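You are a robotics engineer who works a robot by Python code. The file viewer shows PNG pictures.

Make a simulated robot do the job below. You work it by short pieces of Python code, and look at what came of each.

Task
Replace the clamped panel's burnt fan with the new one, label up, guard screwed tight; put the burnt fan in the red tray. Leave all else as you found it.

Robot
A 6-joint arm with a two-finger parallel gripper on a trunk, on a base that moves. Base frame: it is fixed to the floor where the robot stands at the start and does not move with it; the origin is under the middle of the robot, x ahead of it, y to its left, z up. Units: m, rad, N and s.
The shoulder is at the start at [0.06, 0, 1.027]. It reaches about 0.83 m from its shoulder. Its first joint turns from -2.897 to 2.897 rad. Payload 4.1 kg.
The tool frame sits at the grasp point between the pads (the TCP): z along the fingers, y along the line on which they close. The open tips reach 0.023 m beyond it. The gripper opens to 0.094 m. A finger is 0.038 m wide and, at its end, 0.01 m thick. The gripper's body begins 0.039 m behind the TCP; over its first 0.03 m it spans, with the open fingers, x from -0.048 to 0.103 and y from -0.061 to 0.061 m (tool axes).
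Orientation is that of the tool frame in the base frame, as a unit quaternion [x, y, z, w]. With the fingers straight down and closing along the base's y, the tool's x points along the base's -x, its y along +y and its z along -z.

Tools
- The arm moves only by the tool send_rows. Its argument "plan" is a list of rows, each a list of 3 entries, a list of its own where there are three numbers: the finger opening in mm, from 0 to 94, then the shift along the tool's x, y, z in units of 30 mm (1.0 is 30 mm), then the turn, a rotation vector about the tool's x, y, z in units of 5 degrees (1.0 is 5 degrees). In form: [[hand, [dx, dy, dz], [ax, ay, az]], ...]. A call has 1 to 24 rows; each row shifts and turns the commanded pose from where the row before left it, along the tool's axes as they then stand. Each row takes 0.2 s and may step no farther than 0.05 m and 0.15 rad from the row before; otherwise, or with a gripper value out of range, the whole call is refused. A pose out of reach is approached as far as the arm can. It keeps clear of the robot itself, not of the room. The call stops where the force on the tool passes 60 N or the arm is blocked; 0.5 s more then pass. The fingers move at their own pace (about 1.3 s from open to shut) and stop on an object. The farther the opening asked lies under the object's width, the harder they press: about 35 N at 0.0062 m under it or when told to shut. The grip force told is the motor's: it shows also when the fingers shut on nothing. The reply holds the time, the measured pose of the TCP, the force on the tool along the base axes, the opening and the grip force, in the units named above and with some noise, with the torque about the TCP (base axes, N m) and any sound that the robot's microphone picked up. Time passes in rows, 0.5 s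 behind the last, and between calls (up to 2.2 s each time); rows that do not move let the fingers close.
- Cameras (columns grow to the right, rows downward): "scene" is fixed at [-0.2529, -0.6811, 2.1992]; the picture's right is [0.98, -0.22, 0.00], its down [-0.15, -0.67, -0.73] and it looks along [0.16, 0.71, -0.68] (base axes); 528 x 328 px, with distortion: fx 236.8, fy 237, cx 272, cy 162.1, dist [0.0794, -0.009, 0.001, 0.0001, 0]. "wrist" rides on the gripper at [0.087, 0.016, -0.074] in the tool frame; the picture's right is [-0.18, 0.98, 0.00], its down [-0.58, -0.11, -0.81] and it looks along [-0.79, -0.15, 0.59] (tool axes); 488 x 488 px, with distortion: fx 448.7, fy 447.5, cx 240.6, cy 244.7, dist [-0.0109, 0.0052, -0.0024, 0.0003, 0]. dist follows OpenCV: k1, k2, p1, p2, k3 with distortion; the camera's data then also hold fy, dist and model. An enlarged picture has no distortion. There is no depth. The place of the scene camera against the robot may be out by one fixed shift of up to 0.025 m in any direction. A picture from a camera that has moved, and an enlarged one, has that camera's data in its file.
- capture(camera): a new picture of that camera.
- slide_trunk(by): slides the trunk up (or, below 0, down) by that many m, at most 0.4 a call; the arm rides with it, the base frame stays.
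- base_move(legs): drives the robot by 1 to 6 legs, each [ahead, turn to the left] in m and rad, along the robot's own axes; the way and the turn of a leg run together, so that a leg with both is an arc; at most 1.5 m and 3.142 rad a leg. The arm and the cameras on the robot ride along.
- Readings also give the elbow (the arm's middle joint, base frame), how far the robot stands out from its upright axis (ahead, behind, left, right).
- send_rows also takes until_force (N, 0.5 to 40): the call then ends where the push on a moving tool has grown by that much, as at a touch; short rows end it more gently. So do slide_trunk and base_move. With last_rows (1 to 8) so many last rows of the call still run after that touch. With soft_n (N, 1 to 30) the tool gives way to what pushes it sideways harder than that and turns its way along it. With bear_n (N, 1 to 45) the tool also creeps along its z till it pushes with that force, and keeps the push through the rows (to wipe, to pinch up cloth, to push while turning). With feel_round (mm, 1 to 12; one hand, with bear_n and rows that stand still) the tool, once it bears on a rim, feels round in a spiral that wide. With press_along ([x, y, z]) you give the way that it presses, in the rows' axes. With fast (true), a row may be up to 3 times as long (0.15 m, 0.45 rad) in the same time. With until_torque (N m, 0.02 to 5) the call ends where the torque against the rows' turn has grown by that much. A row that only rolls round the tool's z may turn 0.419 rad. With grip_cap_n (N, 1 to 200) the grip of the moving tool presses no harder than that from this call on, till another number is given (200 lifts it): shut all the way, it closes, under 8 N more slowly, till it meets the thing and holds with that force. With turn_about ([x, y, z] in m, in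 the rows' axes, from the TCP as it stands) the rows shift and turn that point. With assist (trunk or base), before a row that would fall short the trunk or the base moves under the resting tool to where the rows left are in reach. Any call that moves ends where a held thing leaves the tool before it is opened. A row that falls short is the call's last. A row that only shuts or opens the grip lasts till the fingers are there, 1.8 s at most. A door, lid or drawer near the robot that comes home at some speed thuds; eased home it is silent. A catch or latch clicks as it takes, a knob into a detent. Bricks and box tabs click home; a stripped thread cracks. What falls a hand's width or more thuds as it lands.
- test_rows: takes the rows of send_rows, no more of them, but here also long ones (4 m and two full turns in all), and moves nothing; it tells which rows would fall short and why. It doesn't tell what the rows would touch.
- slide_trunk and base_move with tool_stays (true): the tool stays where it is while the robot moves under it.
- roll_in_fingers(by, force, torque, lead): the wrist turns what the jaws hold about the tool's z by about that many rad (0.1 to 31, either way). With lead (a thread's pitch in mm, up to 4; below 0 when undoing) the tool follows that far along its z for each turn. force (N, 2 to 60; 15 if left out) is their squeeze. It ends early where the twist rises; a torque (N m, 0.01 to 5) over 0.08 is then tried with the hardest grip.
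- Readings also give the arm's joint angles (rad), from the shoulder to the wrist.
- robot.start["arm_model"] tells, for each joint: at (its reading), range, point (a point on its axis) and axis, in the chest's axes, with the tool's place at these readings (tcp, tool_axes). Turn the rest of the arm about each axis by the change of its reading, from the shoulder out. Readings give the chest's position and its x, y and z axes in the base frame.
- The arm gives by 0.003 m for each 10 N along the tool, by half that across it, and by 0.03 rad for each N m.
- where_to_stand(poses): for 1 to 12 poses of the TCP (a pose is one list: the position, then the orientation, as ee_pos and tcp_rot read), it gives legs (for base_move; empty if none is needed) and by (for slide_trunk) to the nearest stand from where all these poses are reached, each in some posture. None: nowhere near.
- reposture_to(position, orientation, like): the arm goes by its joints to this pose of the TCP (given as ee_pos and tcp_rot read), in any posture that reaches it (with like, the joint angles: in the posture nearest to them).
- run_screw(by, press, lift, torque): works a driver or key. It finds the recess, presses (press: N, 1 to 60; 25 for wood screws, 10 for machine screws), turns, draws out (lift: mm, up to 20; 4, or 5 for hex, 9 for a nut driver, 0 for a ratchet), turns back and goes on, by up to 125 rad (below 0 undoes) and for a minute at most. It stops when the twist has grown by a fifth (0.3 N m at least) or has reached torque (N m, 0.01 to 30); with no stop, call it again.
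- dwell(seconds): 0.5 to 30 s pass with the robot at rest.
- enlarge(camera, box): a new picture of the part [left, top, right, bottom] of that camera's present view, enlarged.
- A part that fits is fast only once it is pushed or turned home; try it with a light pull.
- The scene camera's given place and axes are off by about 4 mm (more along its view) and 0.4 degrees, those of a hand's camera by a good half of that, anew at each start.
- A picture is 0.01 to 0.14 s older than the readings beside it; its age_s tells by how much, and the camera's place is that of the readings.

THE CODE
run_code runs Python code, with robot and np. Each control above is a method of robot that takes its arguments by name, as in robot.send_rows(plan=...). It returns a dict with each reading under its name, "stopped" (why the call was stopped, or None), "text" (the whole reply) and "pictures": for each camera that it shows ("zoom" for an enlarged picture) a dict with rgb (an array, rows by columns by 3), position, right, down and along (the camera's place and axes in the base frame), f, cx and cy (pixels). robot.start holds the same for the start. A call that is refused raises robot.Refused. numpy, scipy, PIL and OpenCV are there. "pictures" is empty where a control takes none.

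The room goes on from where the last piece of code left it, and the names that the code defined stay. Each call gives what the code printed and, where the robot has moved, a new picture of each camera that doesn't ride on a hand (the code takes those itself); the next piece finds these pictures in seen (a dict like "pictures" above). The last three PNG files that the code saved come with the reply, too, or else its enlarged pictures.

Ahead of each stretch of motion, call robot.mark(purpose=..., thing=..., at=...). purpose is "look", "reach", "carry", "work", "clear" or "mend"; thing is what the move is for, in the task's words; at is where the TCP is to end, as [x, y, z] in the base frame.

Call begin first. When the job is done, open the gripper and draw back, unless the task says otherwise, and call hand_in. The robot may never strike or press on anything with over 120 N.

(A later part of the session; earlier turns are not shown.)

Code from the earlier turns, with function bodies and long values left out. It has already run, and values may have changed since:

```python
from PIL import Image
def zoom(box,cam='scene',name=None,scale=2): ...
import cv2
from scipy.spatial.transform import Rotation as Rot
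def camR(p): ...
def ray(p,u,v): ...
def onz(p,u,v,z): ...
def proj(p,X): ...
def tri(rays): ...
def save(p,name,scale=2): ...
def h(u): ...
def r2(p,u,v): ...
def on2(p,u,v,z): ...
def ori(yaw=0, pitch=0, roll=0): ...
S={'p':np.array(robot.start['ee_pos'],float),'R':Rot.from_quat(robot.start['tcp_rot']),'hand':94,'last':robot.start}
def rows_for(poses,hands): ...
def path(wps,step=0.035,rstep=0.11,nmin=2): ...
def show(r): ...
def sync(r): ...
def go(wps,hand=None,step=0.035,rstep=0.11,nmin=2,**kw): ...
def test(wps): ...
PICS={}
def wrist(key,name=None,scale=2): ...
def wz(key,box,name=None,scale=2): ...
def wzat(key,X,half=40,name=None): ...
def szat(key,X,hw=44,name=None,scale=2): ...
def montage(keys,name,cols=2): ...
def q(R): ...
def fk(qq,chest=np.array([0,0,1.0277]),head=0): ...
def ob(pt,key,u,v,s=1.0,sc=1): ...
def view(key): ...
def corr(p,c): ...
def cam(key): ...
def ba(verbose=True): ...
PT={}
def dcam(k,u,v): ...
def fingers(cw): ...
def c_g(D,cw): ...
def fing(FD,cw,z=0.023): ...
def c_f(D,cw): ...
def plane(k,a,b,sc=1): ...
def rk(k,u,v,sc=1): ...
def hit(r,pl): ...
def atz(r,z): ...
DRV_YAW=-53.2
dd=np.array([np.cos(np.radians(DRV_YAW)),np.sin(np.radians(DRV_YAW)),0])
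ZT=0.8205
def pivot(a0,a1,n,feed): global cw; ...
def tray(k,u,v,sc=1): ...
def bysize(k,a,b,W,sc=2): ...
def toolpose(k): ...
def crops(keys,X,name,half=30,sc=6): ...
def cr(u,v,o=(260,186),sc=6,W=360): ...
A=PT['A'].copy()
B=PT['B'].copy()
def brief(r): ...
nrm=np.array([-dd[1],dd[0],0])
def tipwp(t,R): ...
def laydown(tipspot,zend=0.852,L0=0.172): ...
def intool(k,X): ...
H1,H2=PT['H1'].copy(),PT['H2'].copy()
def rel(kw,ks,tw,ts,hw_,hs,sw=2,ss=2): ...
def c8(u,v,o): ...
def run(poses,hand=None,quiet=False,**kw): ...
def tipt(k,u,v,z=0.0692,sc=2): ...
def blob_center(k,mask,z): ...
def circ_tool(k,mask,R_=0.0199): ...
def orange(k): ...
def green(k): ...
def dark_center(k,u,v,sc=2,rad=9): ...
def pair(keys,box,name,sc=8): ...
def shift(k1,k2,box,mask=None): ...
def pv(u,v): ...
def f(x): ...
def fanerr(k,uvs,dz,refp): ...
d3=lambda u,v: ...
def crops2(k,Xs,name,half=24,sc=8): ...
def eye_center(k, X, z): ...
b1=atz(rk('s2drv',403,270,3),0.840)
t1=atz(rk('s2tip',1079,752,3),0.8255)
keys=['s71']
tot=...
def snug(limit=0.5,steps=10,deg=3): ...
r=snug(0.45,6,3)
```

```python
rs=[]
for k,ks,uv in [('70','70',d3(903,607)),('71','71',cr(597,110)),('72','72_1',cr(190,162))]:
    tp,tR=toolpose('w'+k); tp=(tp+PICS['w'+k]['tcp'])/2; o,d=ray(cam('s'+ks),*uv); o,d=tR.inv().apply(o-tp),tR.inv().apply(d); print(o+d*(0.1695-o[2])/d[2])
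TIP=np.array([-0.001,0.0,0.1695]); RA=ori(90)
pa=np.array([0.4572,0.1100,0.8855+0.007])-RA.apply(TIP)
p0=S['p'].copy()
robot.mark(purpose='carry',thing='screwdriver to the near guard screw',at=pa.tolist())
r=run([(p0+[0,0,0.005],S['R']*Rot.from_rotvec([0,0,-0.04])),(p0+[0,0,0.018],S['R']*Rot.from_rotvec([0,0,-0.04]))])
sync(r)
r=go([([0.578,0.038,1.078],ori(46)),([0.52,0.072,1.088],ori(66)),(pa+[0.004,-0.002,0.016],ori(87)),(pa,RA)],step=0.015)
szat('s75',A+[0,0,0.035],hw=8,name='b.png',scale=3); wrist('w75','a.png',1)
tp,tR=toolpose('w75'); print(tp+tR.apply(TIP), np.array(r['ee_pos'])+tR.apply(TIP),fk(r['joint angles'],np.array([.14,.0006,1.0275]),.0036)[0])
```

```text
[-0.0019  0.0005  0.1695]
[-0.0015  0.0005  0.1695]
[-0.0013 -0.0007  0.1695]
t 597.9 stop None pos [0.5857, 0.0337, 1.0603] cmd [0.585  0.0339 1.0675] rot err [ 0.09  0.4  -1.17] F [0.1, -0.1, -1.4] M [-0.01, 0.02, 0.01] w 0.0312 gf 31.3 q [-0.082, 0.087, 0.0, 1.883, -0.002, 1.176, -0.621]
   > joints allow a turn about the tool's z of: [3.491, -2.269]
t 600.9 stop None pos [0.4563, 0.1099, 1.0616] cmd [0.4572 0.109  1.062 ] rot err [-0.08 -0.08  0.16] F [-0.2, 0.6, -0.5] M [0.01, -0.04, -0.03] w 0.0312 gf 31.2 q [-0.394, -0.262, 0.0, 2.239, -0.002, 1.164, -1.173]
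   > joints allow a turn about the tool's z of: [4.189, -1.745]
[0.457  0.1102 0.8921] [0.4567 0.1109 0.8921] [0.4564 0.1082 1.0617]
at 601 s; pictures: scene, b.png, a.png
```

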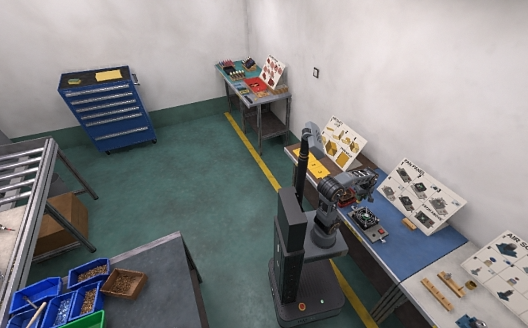

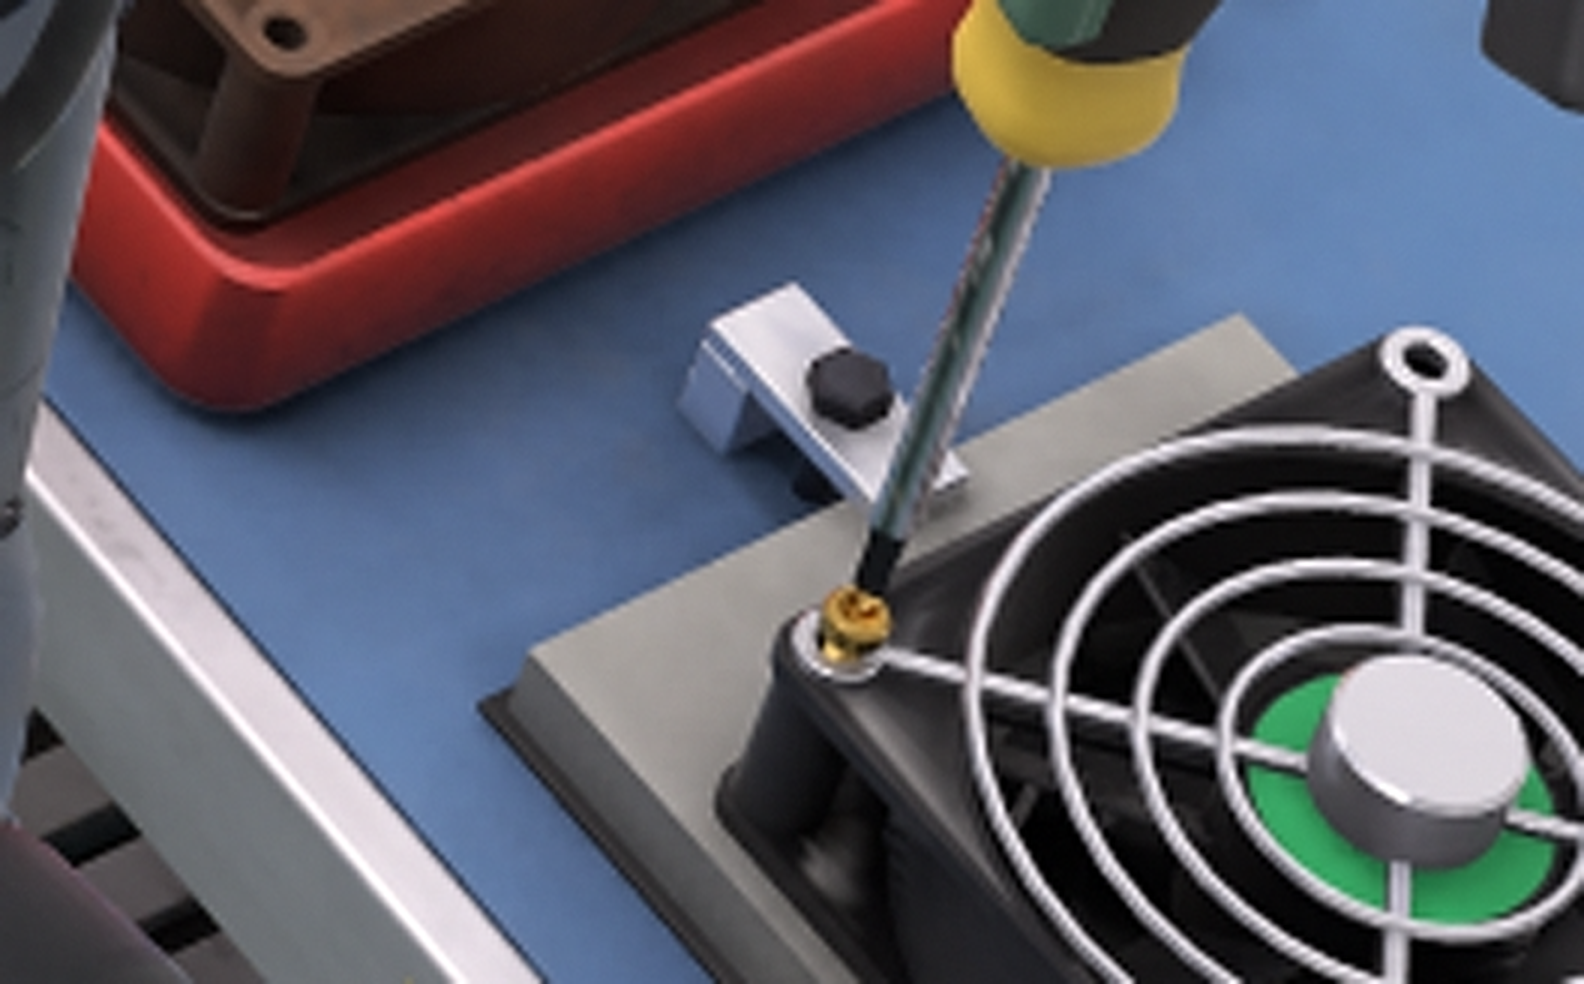

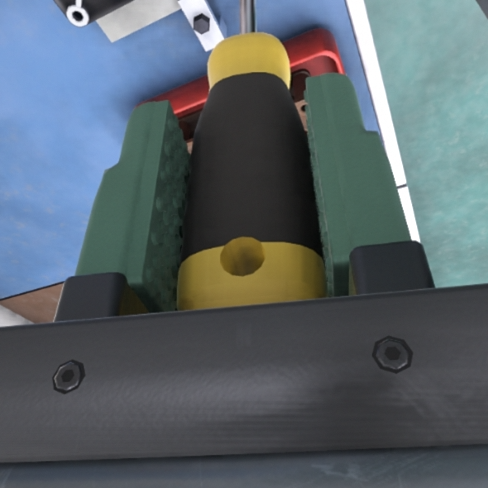

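```python
print((atz(rk('s75',871,582,3),0.892)-atz(rk('s75',859,606,3),0.8855))*1e3)
robot.mark(purpose='work',thing='near guard screw: drive in and tighten',at=[A[0],A[1],A[2]+0.168])
keys=['s75']; tot=0
for i in range(3):
    r=robot.run_screw(by=38-tot,press=10,lift=4); brief(r); sync(r); tot+=r['turned']
    k='s76_%d'%i; szat(k,A+[0,0,0.035],hw=8); keys.append(k)
    if r['stopped'] or tot>37: break
print(tot); crops(keys+['s16'],A,'b.png',sc=5); wrist('w76','c.png',1)
```

```text
[-0.2121 -0.6689  6.5   ]
{'stopped': None, 'clock': 655.1, 'ee_pos': [0.455, 0.1101, 1.0567], 'tcp_rot': [0.816, 0.579, 0.003, 0.001], 'force': [-0.5, 0.1, -0.7], 'moment': [0.0, 0.0, -0.03], 'grip_width': 0.0312, 'gripper_force': 31.1, 'joint angles': [-0.401, -0.262, 0.0, 2.253, -0.002, 1.145, 2.311], 'turned': 6.685}
{'stopped': None, 'clock': 702.6, 'ee_pos': [0.456, 0.1094, 1.0545], 'tcp_rot': [0.706, 0.709, 0.001, 0.001], 'force': [-0.1, 0.5, -1.5], 'moment': [-0.02, -0.02, -0.01], 'grip_width': 0.0312, 'gripper_force': 31.6, 'joint angles': [-0.4, -0.258, 0.0, 2.257, -0.003, 1.141, 1.97], 'turned': 15.935}
{'stopped': 'the twist has grown', 'clock': 730.5, 'ee_pos': [0.4581, 0.1103, 1.048], 'tcp_rot': [-0.38, 0.925, -0.003, 0.002], 'force': [-0.1, -0.2, 0.5], 'moment': [0.0, -0.01, -0.04], 'grip_width': 0.0312, 'gripper_force': 30.7, 'joint angles': [-0.403, -0.244, 0.0, 2.264, -0.007, 1.119, -0.37], 'turned': 6.877}
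29.497
s75 origin 254 179
s76_0 origin 254 179
s76_1 origin 254 179
s76_2 origin 254 179
s16 origin 254 179
at 730 s; pictures: scene, b.png, c.png
```

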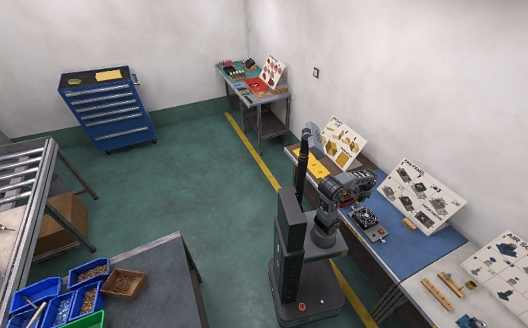

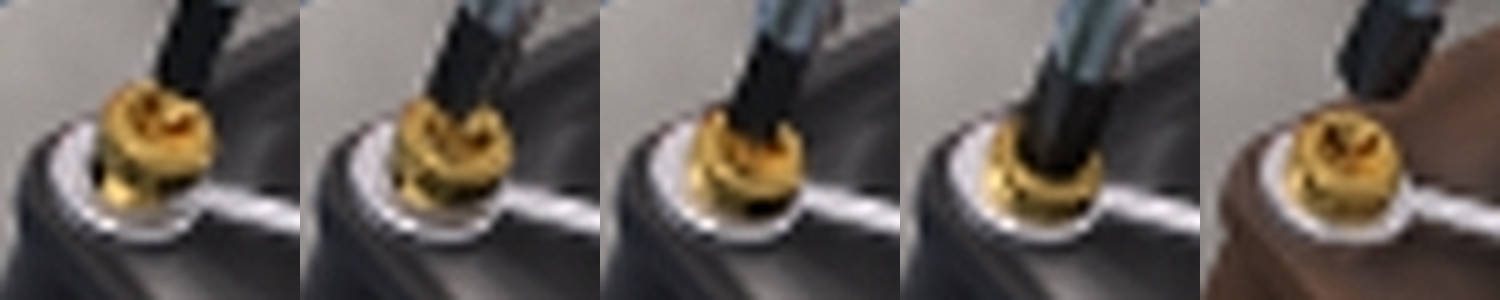

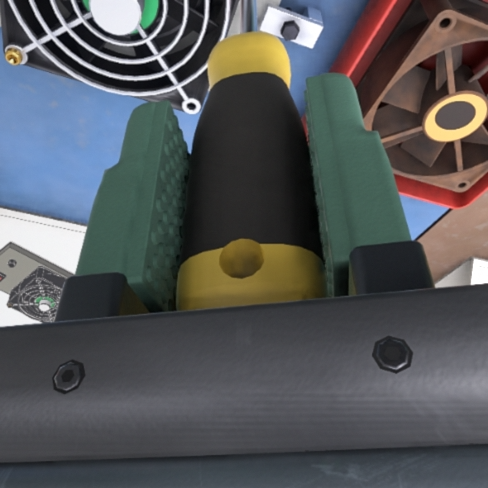

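```python
wzat('w76B',PT['B'],40,'a.png')
r=snug(0.45,8,3)
szat('s77',A+[0,0,0.035],hw=8); crops(['s76_2','s77','s16'],A,'b.png'); wrist('w77')
def rect(k,X,half=0.008,n=400):
    cm=cam(k); g_=np.linspace(-half,half,n); yy,xx=np.meshgrid(-g_,-g_)
    uv=proj(cm,np.c_[X[0]+xx.ravel(),X[1]+yy.ravel(),np.full(n*n,X[2])]).astype(np.float32).reshape(n,n,2)
    return cv2.remap(PICS[k]['rgb'],uv[...,0],uv[...,1],cv2.INTER_CUBIC)
Image.fromarray(np.hstack([rect('w1A',PT['A']),rect('w2B',PT['B']),rect('w76B',PT['B'])])).save('c.png')
```

```text
[0.458, 0.1104, 1.048] [-0.8, -0.4, 15.7] [-0.08, 0.14, 0.01] None
3 -0.326 [0.4579, 0.1105, 1.048] [-1.7, -0.2, 18.6] [-0.09, 0.14, 0.26] 0.0312 None []
6 -0.274 [0.4578, 0.1107, 1.048] [0.3, 0.3, 14.4] [-0.05, 0.13, 0.34] 0.0312 None []
9 -0.216 [0.4562, 0.1122, 1.0484] [-1.1, -1.0, 15.0] [-0.22, 0.14, 0.35] 0.0316 None []
12 -0.166 [0.4566, 0.112, 1.0484] [-1.5, -1.4, 15.7] [-0.2, 0.13, 0.39] 0.0316 None []
15 -0.115 [0.4565, 0.1122, 1.0484] [-0.1, -0.2, 15.9] [-0.16, 0.12, 0.39] 0.0312 None []
18 -0.058 [0.456, 0.1118, 1.0484] [-0.3, -0.7, 15.4] [-0.13, 0.01, 0.44] 0.0312 None []
21 -0.003 [0.4558, 0.112, 1.0483] [-0.6, -0.8, 15.4] [-0.12, 0.07, 0.44] 0.0312 None []
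24 0.033 [0.4565, 0.1093, 1.049] [-0.1, 0.1, 14.9] [-0.1, 0.0, 0.46] 0.0312 None []
s76_2 origin 254 179
s77 origin 254 179
s16 origin 254 179
at 736 s; pictures: scene, a.png, b.png, c.png
```

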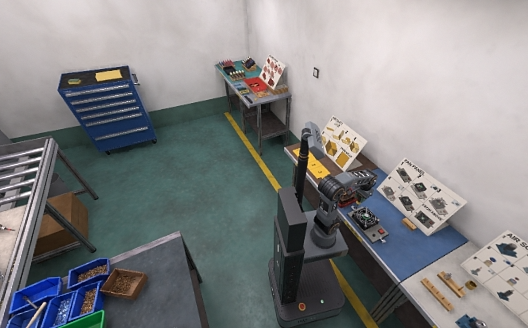

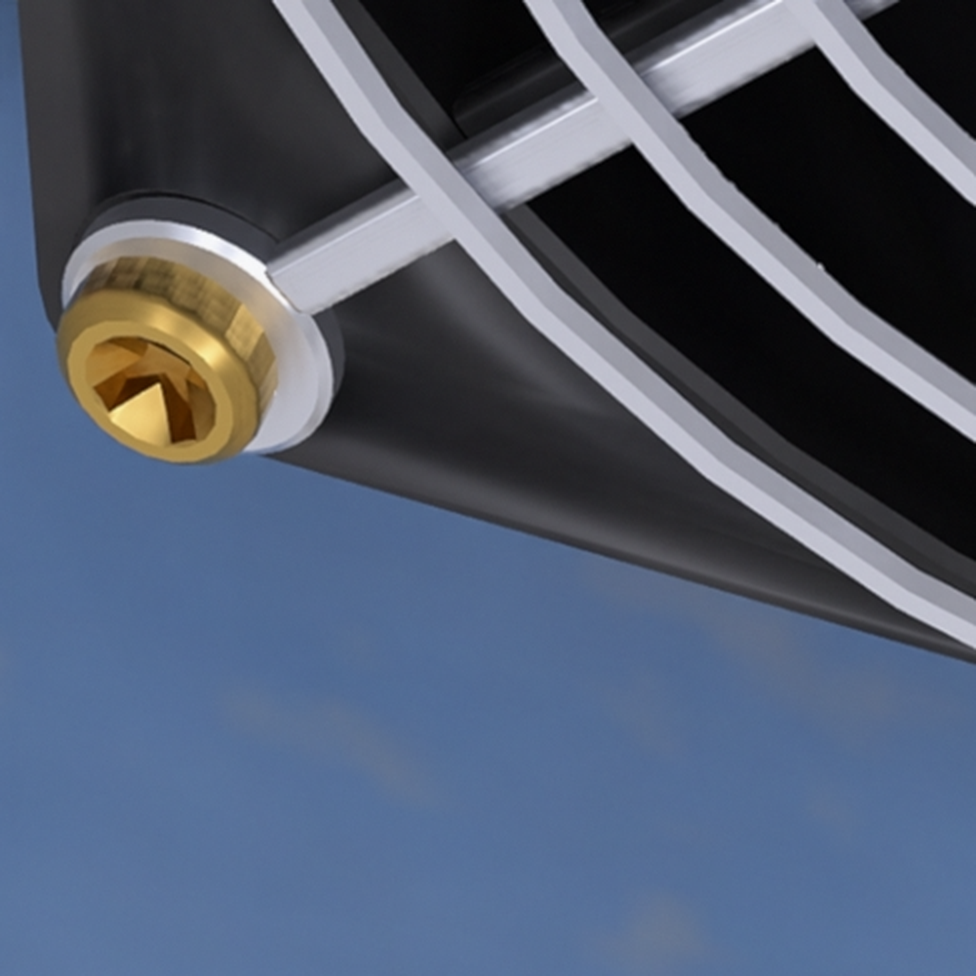

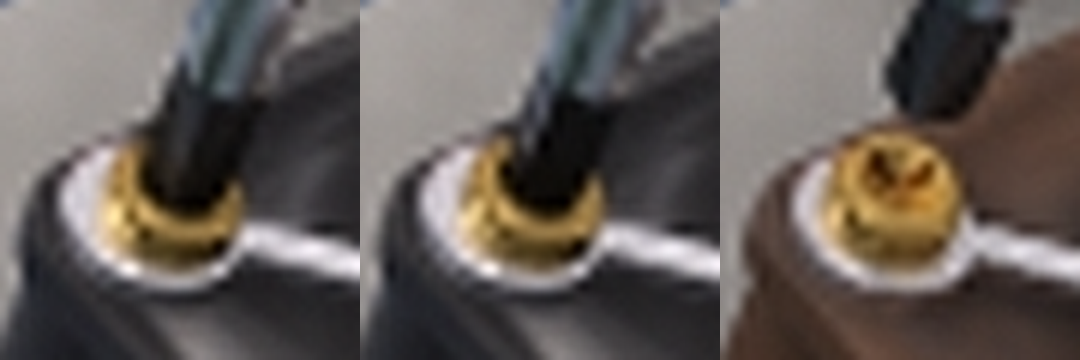

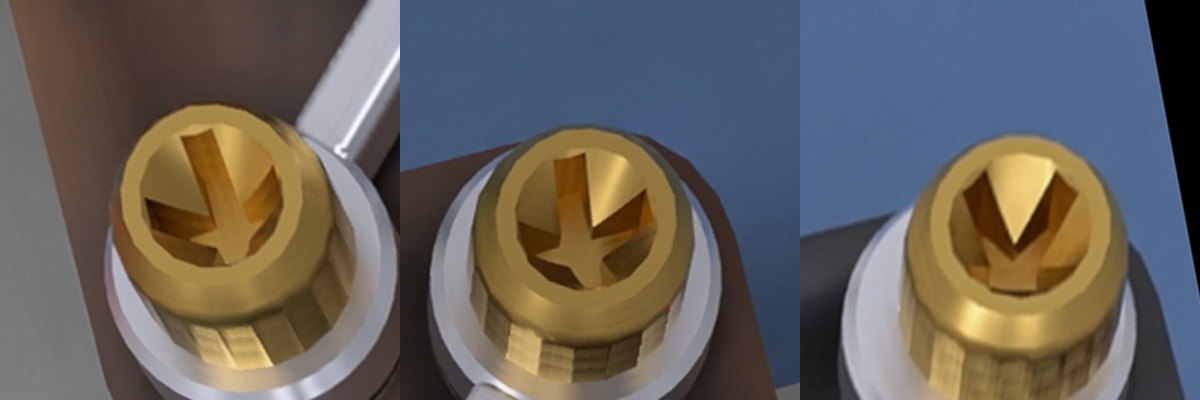

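```python
def rep(r): print(r['joint angles'][6],r['ee_pos'],r['force'],r['moment'],r['grip_width'],r['stopped'],[l for l in r['text'].split('\n') if l.split(':')[0] not in ('clock','ee_pos','tcp_rot','force','moment','grip_width','gripper_force','joint angles','elbow','trunk travel left (down, up)','robot x, y, heading','stands out','chest position','chest axes',"joints allow a turn about the tool's z of")])
for i in range(3):
    r=robot.send_rows(plan=[[0,[0,0,0],[0,0,0.6]]]*4,turn_about=[-0.002,0,0.169],bear_n=21); rep(r)
    if r['moment'][2]>0.64 or r['moment'][2]<0.42 or r['stopped']: break
sync(r)
szat('s78',A+[0,0,0.035],hw=8); crops(['s77','s78','s16'],A,'b.png'); wrist('w78','c.png',1)
```

```text
0.243 [0.4571, 0.11, 1.0478] [0.0, -0.9, 19.1] [-0.16, 0.03, 0.59] 0.0312 None []
0.463 [0.4567, 0.1123, 1.0486] [0.0, -1.0, 19.5] [-0.33, -0.05, 0.62] 0.0312 None []
0.674 [0.4564, 0.1128, 1.0485] [0.5, -1.6, 19.7] [-0.39, -0.12, 0.73] 0.0312 None []
s77 origin 254 179
s78 origin 254 179
s16 origin 254 179
at 740 s; pictures: scene, b.png, c.png
```

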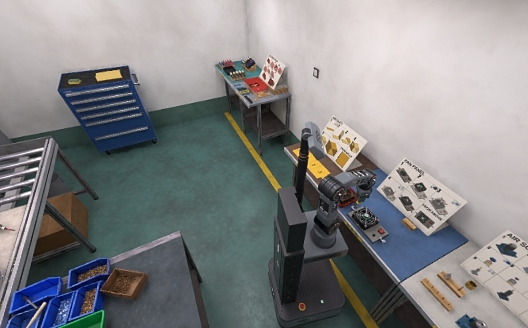

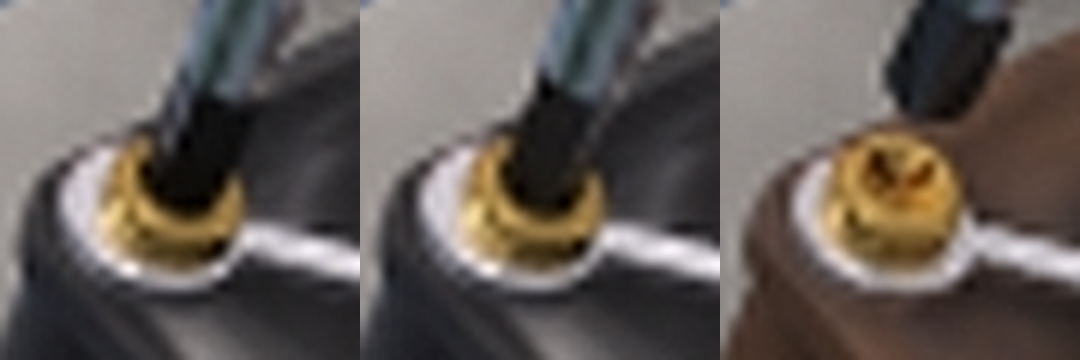

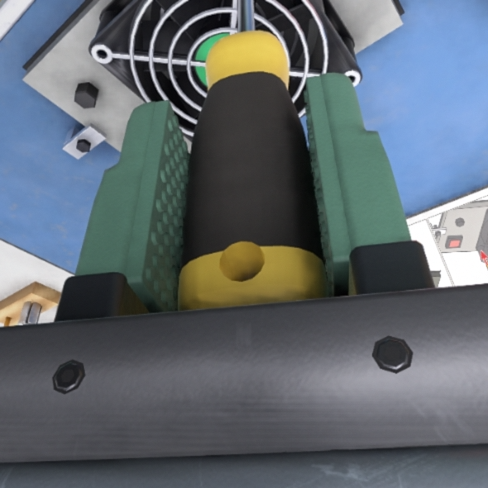

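```python
tp,tR=toolpose('w78'); tp=(tp+PICS['w78']['tcp'])/2; TIP=tR.inv().apply([0.457,0.110,0.8795]-tp); print(TIP)
RB=ori(-43); pb=np.array([0.5848,0.0342,0.8818+0.006])-RB.apply(TIP)+[0.001,-0.0012,0]
robot.mark(purpose='carry',thing='screwdriver to the far guard screw',at=pb.tolist())
r=robot.send_rows(plan=[[0,[0,0,-0.2],[0,0,-0.8]],[0,[0,0,-0.45],[0,0,0]]]); sync(r); rep(r)
szat('s79',A+[0,0,0.035],hw=8); wrist('w79')
r=go([(S['p']+[0.006,-0.004,0.017],ori(-17)),([0.52,0.072,1.086],ori(-29)),(pb+[-0.004,0.002,0.018],ori(-41)),(pb,RB)],step=0.015)
szat('s80',B+[0,0,0.035],hw=8); wrist('w80','a.png',1); crops(['s12','s80'],B,'b.png'); crops(['s16','s79'],A,'c.png',half=40)
tp,tR=toolpose('w80'); print(tp+tR.apply(TIP), np.array(r['ee_pos'])+tR.apply(TIP))
```

```text
[ 0.0025 -0.0011  0.1691]
0.609 [0.4567, 0.1132, 1.0589] [0.7, -0.4, -1.0] [0.03, 0.01, -0.02] 0.0312 None []
t 743.4 stop None pos [0.5875, 0.0288, 1.0573] cmd [0.5884 0.032  1.0569] rot err [0.15 0.06 0.08] F [0.0, -0.3, -0.6] M [-0.01, 0.04, 0.01] w 0.0312 gf 31.3 q [-0.072, 0.096, 0.0, 1.883, 0.0, 1.164, 0.824]
   > joints allow a turn about the tool's z of: [2.094, -3.84]
s12 origin 260 186
s80 origin 260 186
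s16 origin 244 169
s79 origin 244 169
[0.586  0.0309 0.8886] [0.5849 0.0296 0.8882]
at 743 s; pictures: scene, a.png, b.png, c.png
```

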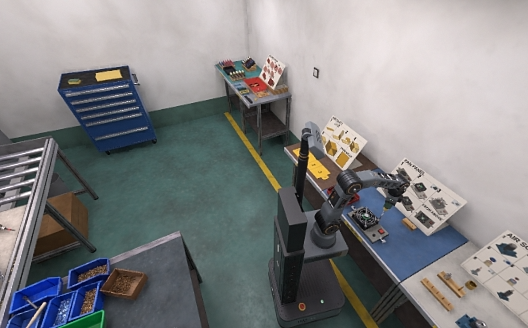

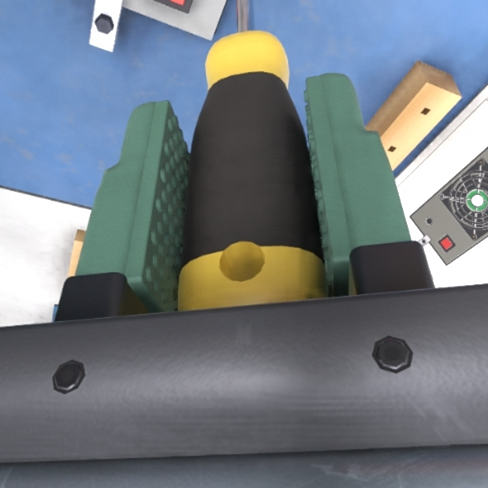

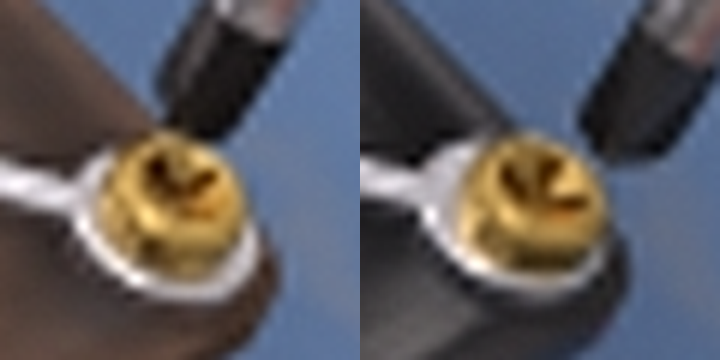

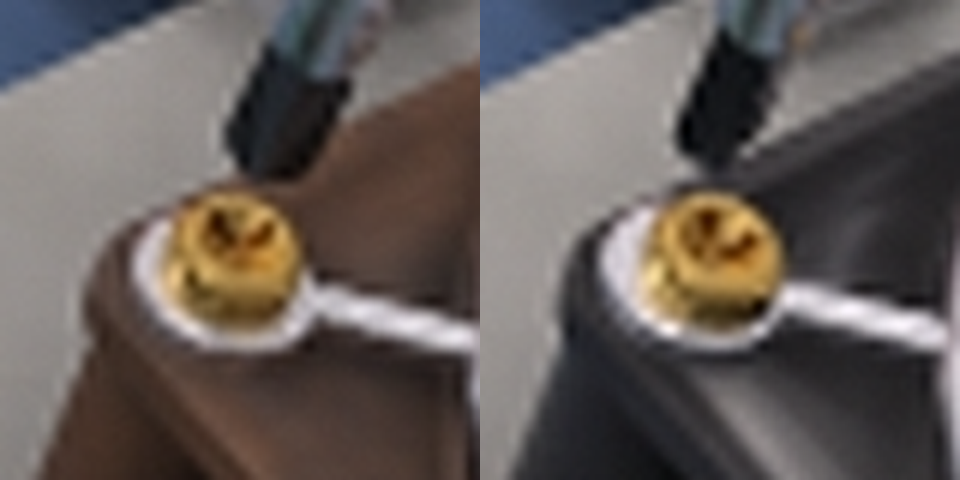

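```python
e=onz(cam('s80'),*cr(615,140),0.8888)-onz(cam('s80'),*cr(542,182),0.8818); print(e*1e3)
r=go([(S['p']-[e[0]*.95,e[1]*.95,0.005],RB)],step=0.004)
szat('s81',B+[0,0,0.035],hw=8); wrist('w81'); crops(['s80','s81','s72_1'],B,'b.png')
tp,tR=toolpose('w81'); print(tp+tR.apply(TIP), np.array(r['ee_pos'])+tR.apply(TIP))
```

```text
[ 1.9317 -1.8814  7.    ]
t 744.3 stop None pos [0.5848, 0.0319, 1.0534] cmd [0.5866 0.0338 1.0519] rot err [0.15 0.06 0.18] F [-0.2, -0.7, -0.7] M [-0.01, 0.02, -0.01] w 0.0312 gf 31.2 q [-0.077, 0.094, 0.0, 1.901, 0.0, 1.148, 0.827]
   > joints allow a turn about the tool's z of: [2.094, -3.84]
s80 origin 260 186
s81 origin 260 186
s72_1 origin 260 186
[0.5844 0.0333 0.8832] [0.5822 0.0325 0.8843]
at 744 s; pictures: scene, b.png
```

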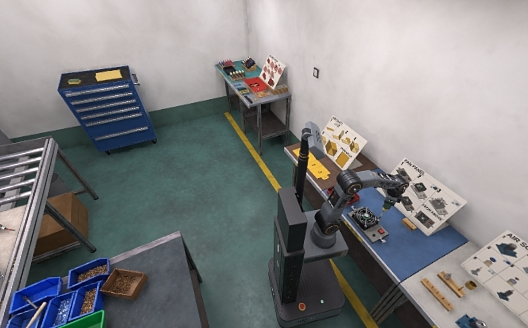

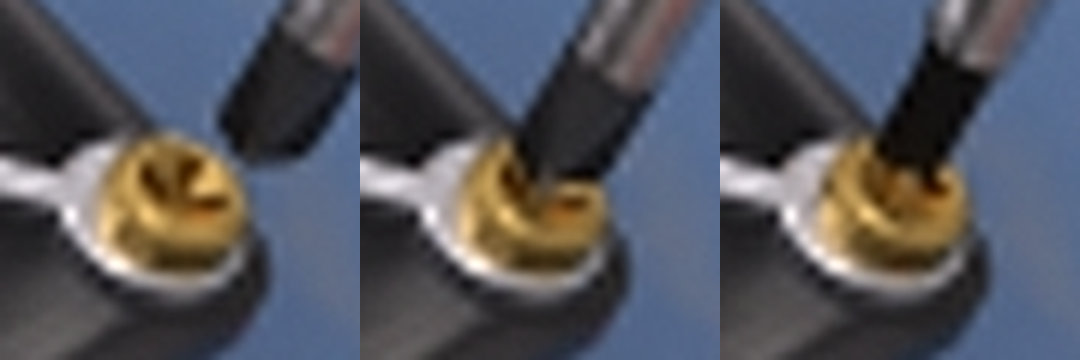

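```python
robot.mark(purpose='work',thing='far guard screw: final tightening',at=[B[0],B[1],1.048])
r=go([(S['p']-[0,0,0.006],RB)],step=0.0015,until_force=5)
r=robot.send_rows(plan=[[0,[0,0,0],[0,0,0]]]*3,bear_n=18); rep(r)
szat('s82',B+[0,0,0.035],hw=8)
for i in range(6):
    r=robot.send_rows(plan=[[0,[0,0,0],[0,0,0.6]]]*(4 if r['moment'][2]<0.6 else 2),turn_about=TIP.tolist(),bear_n=21); rep(r)
    if r['moment'][2]>0.67 or (i>0 and r['moment'][2]<0.3) or r['stopped']: break
sync(r)
szat('s83',B+[0,0,0.035],hw=8); crops(['s82','s83','s12'],B,'b.png'); wrist('w83','c.png',1)
```

```text
t 746.3 stop stopped in row 6: the force on the tool changed by as much as was asked; the commanded pose now lies on the row's line, as far along as the tool got pos [0.5868, 0.0321, 1.0486] cmd [0.5866 0.0338 1.0486] rot err [ 0.11 -0.04  0.18] F [0.1, 0.5, 0.4] M [0.02, -0.06, -0.01] w 0.0312 gf 31.6 q [-0.079, 0.099, 0.0, 1.906, 0.002, 1.134, 0.829]
   > joints allow a turn about the tool's z of: [2.094, -3.84]
   > stopped in row 6: the force on the tool changed by as much as was asked; the commanded pose now lies on the row's line, as far along as the tool got
0.827 [0.5863, 0.0335, 1.0482] [0.5, 0.7, 16.7] [0.0, 0.03, 0.01] 0.0312 None ['mean force: [0.13, 0.55, 11.56]']
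1.023 [0.5867, 0.0336, 1.0482] [0.1, -0.2, 19.6] [0.03, 0.05, 0.51] 0.0312 None []
1.229 [0.5855, 0.0321, 1.0475] [0.3, -0.1, 20.4] [0.01, 0.05, 0.55] 0.0312 None []
1.443 [0.5846, 0.0314, 1.0478] [-1.0, -1.3, 20.9] [-0.11, 0.1, 0.7] 0.0312 None []
s82 origin 260 186
s83 origin 260 186
s12 origin 260 186
at 751 s; pictures: scene, b.png, c.png
```

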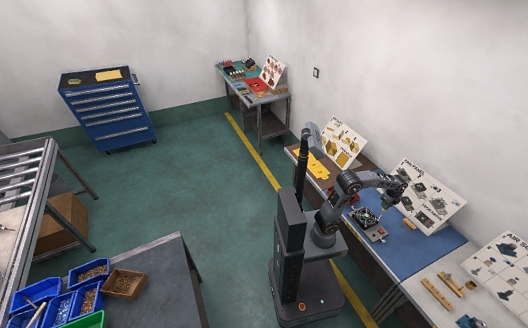

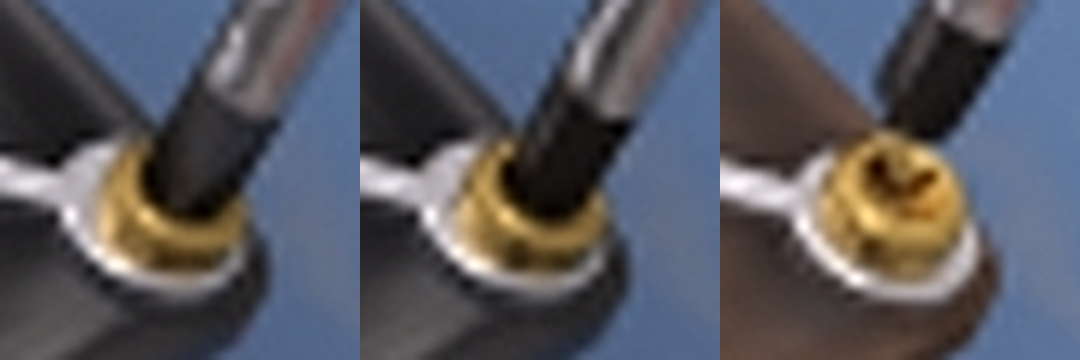

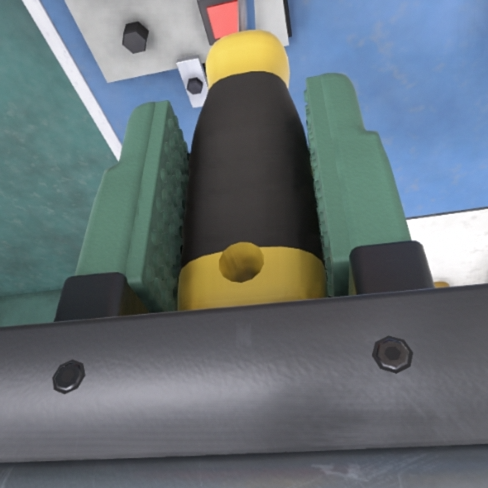

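```python
tipspot=np.array([0.8243,-0.1625,ZT])-0.008*nrm-0.003*dd
robot.mark(purpose='carry',thing='screwdriver back to its place',at=(tipspot-0.168*dd+[0,0,0.024]).tolist())
r=robot.send_rows(plan=[[0,[0,0,-0.2],[0,0,-0.6]],[0,[0,0,-0.5],[0,0,0]]]); sync(r); rep(r)
wps=[tipwp(B+[0.015,-0.012,0.026],ori(-73,2)),tipwp([0.72,-0.10,0.89],ori(-61,22)),tipwp(tipspot+[0,0,0.005],ori(DRV_YAW,35))]
r=go(wps,step=0.028)
off=np.array(r['ee_pos'])-S['p']; print(off)
ps=[(S['p']-[0,0,0.003],S['R']),(S['p']-[0,0,0.006],S['R'])]+laydown(tipspot,L0=0.169)
if not r['stopped']: r=run(ps,hand=0,grip_cap_n=8)
szat('s84',[0.76,-0.08,0.84],hw=30,name='b.png'); wrist('w84','a.png',1)
```

```text
1.414 [0.5842, 0.0313, 1.0601] [-0.3, 0.0, 0.2] [-0.01, 0.06, 0.02] 0.0312 None []
t 754.0 stop None pos [0.7645, -0.0882, 0.9647] cmd [ 0.7601 -0.0883  0.9655] rot err [0.5  0.19 0.28] F [-0.7, 0.3, -1.2] M [0.02, 0.01, 0.01] w 0.0312 gf 31.2 q [0.021, 0.585, 0.0, 1.574, -0.737, 0.726, 1.41]
   > joints allow a turn about the tool's z of: [1.571, -4.363]
[ 0.0044  0.0001 -0.0008]
t 757.1 stop None pos [0.7187, -0.0316, 0.8509] cmd [ 0.7166 -0.0319  0.852 ] rot err [-0.1  -0.2   0.22] F [-0.2, -0.3, -0.1] M [-0.14, -0.08, -0.04] w 0.0317 gf 8.2 q [0.065, 0.773, 0.0, 1.524, -0.003, 0.841, 0.866]
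   > joints allow a turn about the tool's z of: [2.094, -3.84]
at 757 s; pictures: scene, b.png, a.png
```

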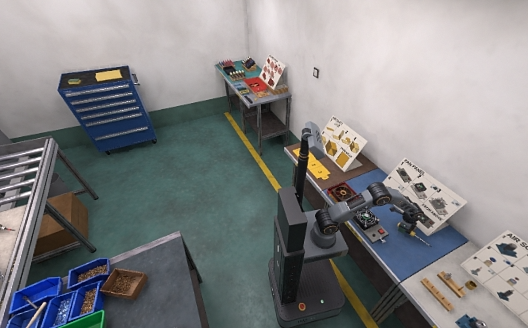

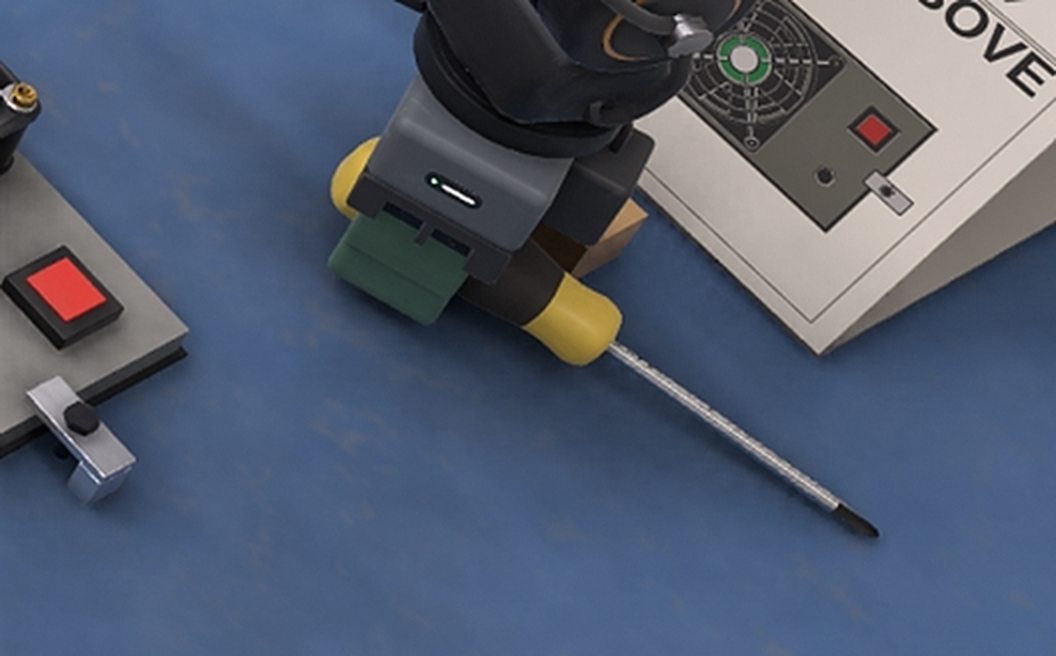

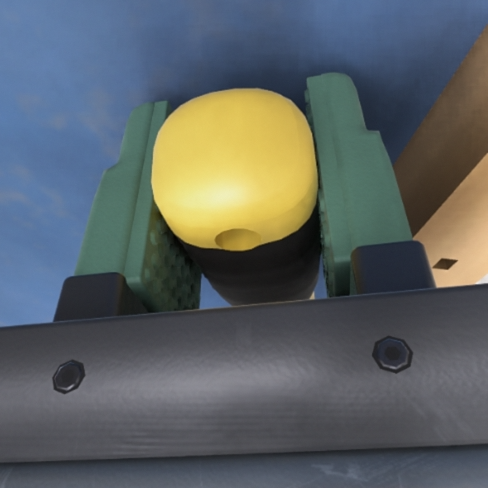

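```python
q1=S['p'].copy(); q1[2]=0.8452
r=go([(q1,S['R'])],step=0.005,quiet=True)
home=np.array([0.43,0.06,1.02])
robot.mark(purpose='clear',thing='screwdriver and panel',at=home.tolist())
r=run([(q1,S['R'])]*2,hand=[36,41],grip_cap_n=200)
ps=path([(q1+[-0.003,0.003,0.05],S['R']),([0.62,0.0,0.99],ori(-30)),(home,ori(10))],step=0.03)
r=run(ps,hand=[41]*4+[94]*(len(ps)-4))
wrist('w85','a.png'); szat('s85',[0.63,0.08,0.84],hw=60,name='b.png')
for n in 'ABCD': wzat('w85'+n,PT[n])
montage(['w85'+n for n in 'ABCD'],'c.png')
```

```text
t 759.5 stop None pos [0.718, -0.0303, 0.8441] cmd [ 0.7166 -0.0319  0.8452] rot err [ 0.26 -0.    0.22] F [-0.2, 0.0, 0.2] M [0.03, 0.0, 0.02] w 0.0407 gf 0.0 q [0.066, 0.787, 0.0, 1.525, 0.005, 0.833, 0.857]
   > mean force: [0.0, -0.1, -0.08]
   > joints allow a turn about the tool's z of: [2.094, -3.84]
t 762.8 stop None pos [0.4285, 0.0586, 1.0195] cmd [0.43 0.06 1.02] rot err [ 0.25 -0.21  0.21] F [1.2, -0.6, -0.3] M [0.0, 0.02, 0.05] w 0.094 gf 0.1 q [-0.244, -0.354, 0.0, 2.449, 0.003, 1.042, 0.066]
   > joints allow a turn about the tool's z of: [2.793, -2.967]
at 763 s; pictures: scene, a.png, b.png, c.png
```

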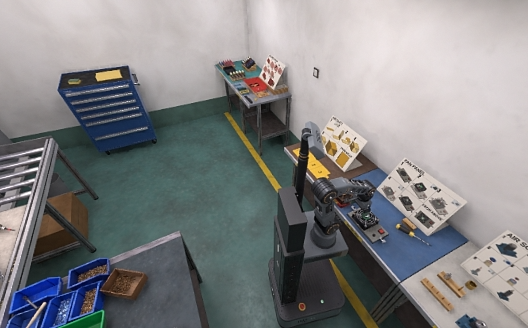

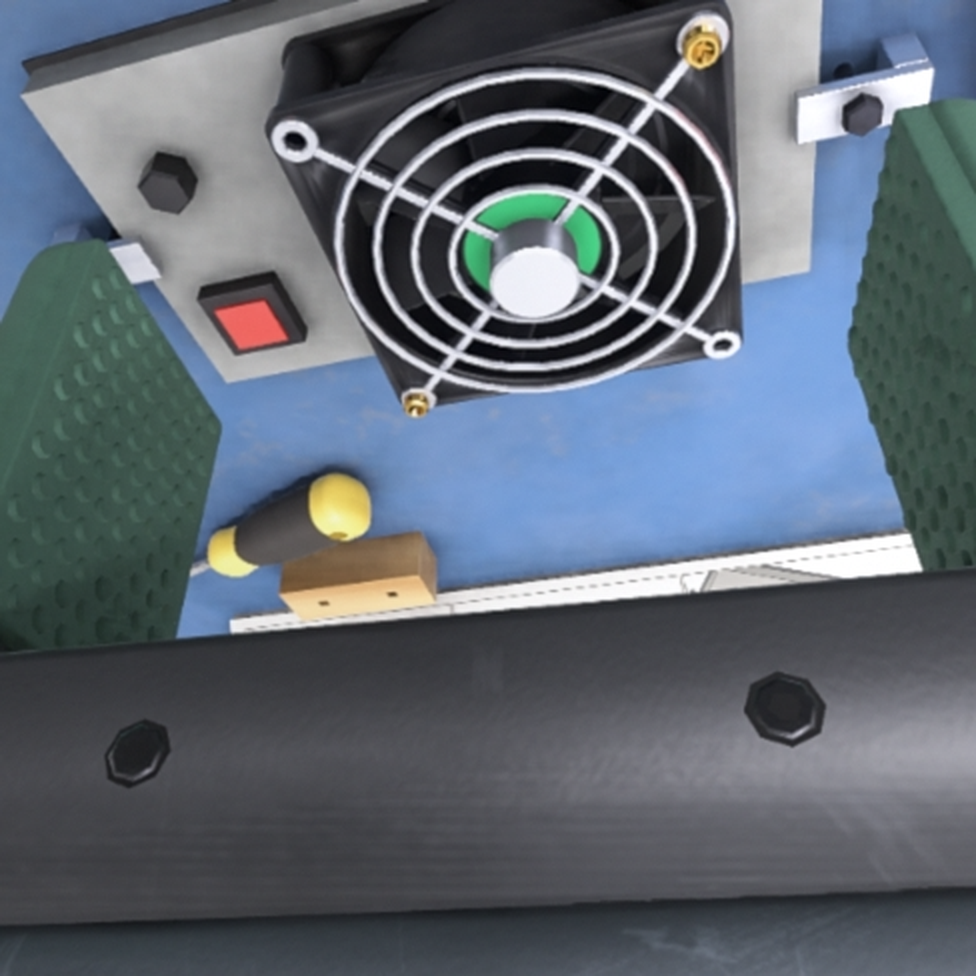

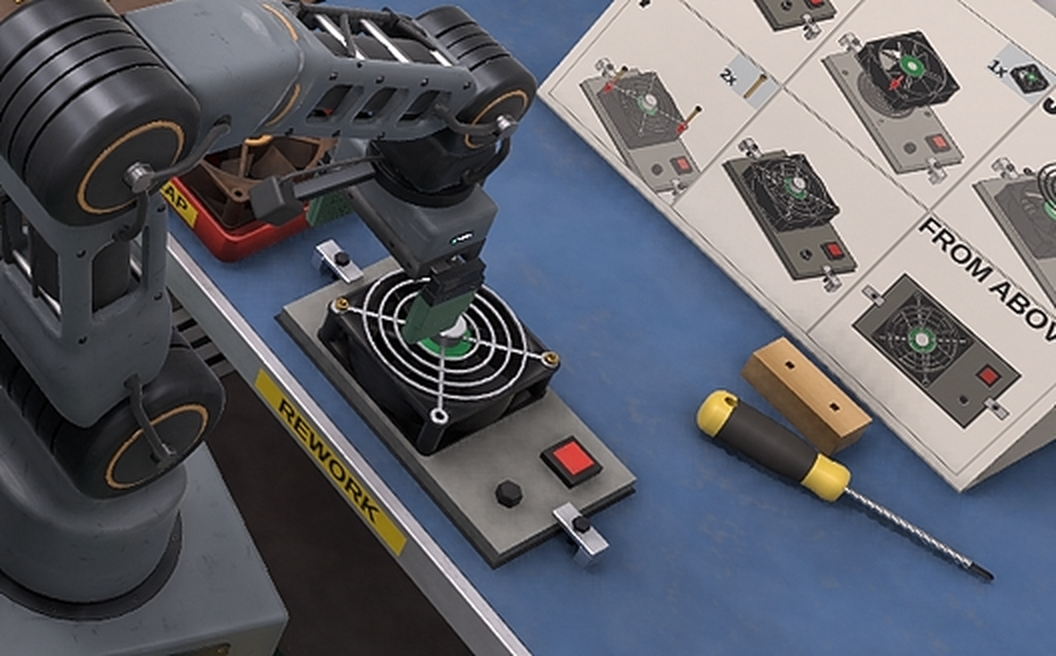

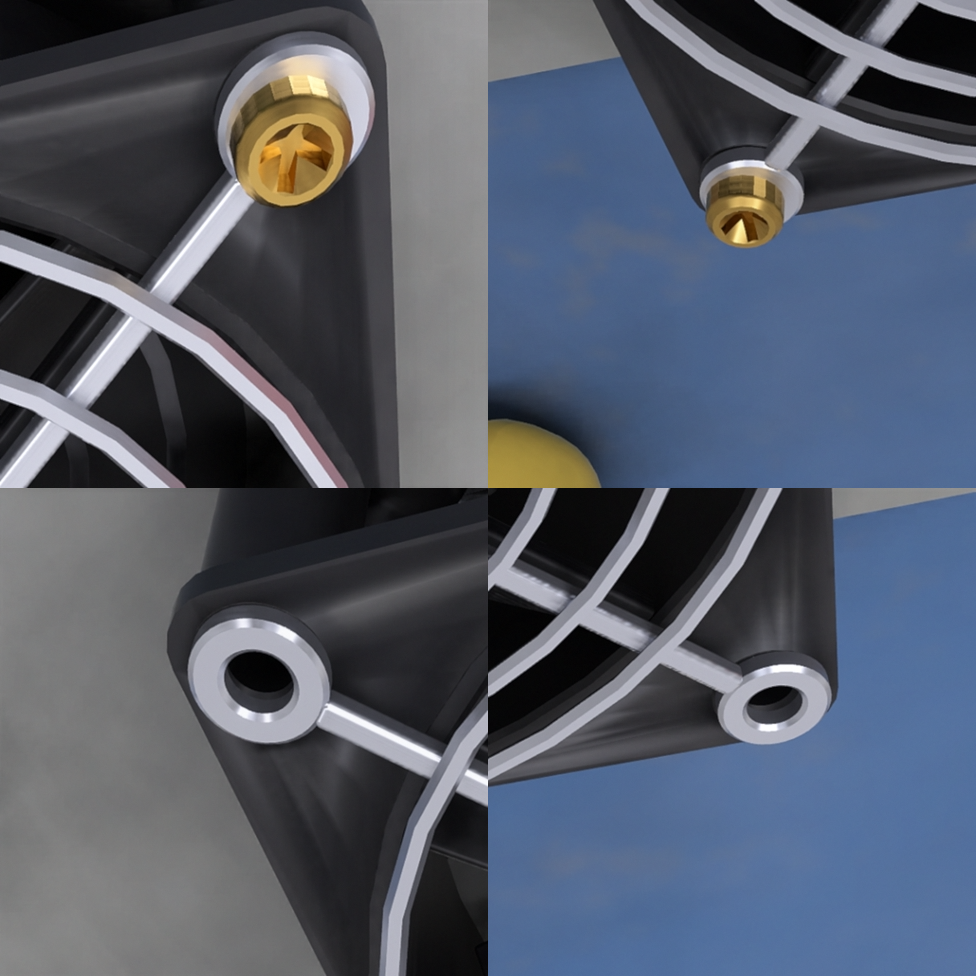

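```python
for n,uv in dict(A=(293,157),B=(745,227),C=(259,685),D=(775,708)).items():
    X,e=tri([rk('w85'+n,*uv),(np.array([*PT[n][:2],1.0]),np.array([0,0,-1.]))]); print(n,'height vs original mm',round((X[2]-PT[n][2])*1e3,1))
b3=atz(rk('s85',703,402,2),0.840); t3=atz(rk('s85',995,579,2),0.8255); print('driver shift mm',(b3-b1)*1e3,(t3-t1)*1e3)
print('block shift mm',(atz(rk('s85',790,365,2),0.8485)-H1)*1e3)
a=robot.start['pictures']['scene']['rgb']; b=seen['scene']['rgb']
Image.fromarray(np.vstack([a,b])).resize((1056,1312),Image.LANCZOS).save('a.png')
```

```text
A height vs original mm -1.0
B height vs original mm -0.8
C height vs original mm -1.9
D height vs original mm -0.6
driver shift mm [-2.3114 -4.8658  0.    ] [ 1.403  -3.7125 -0.    ]
block shift mm [ 0.1202  0.6732 -0.0355]
at 763 s; pictures: a.png
```

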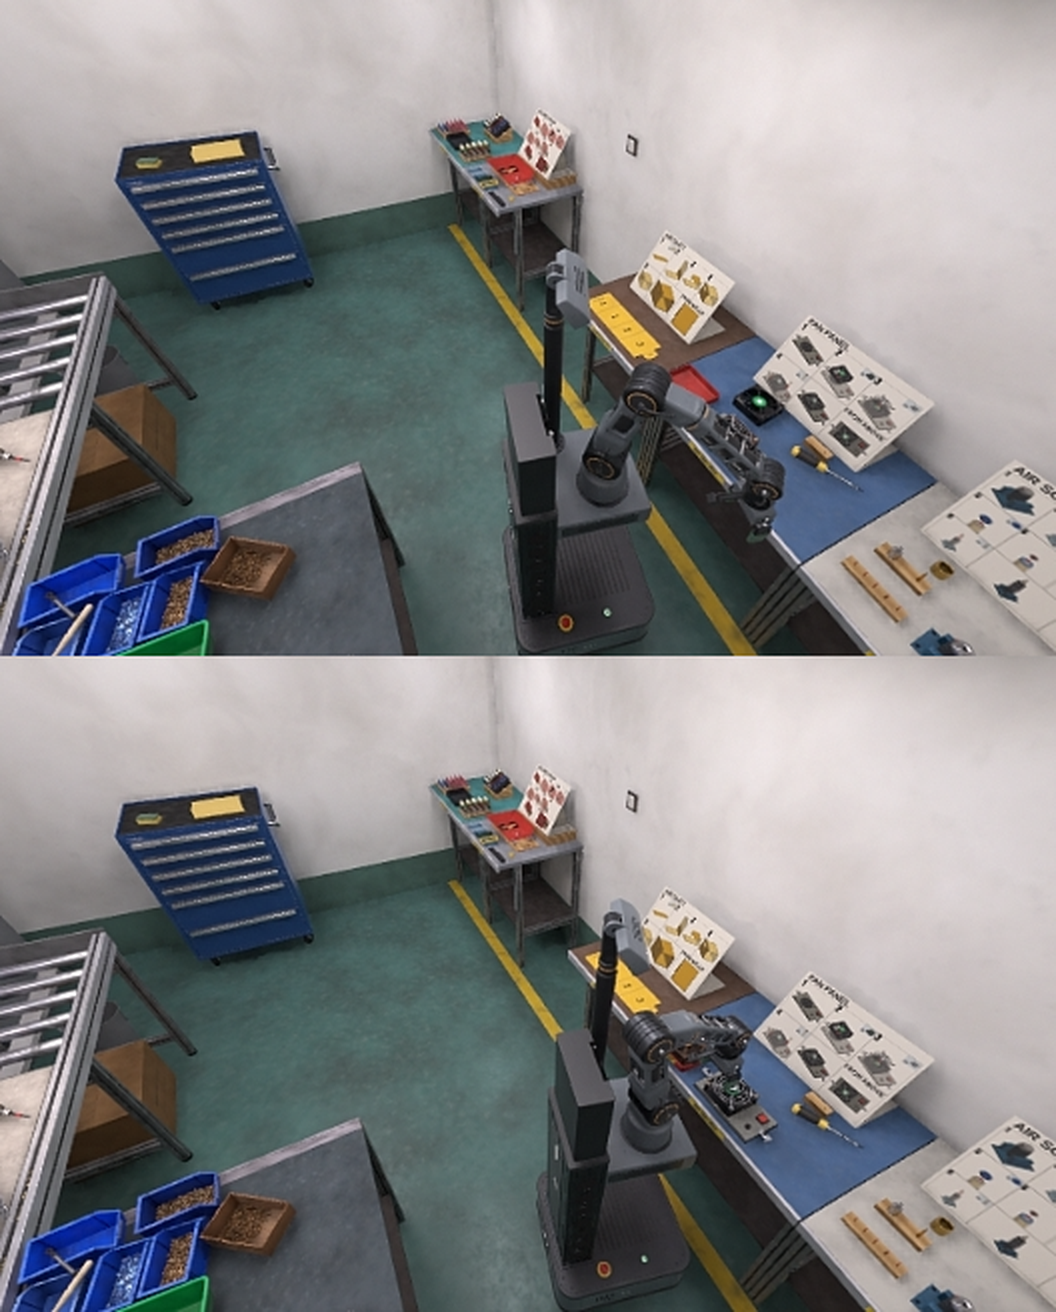

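Request:
hand_in()

```text
Handed in.
```

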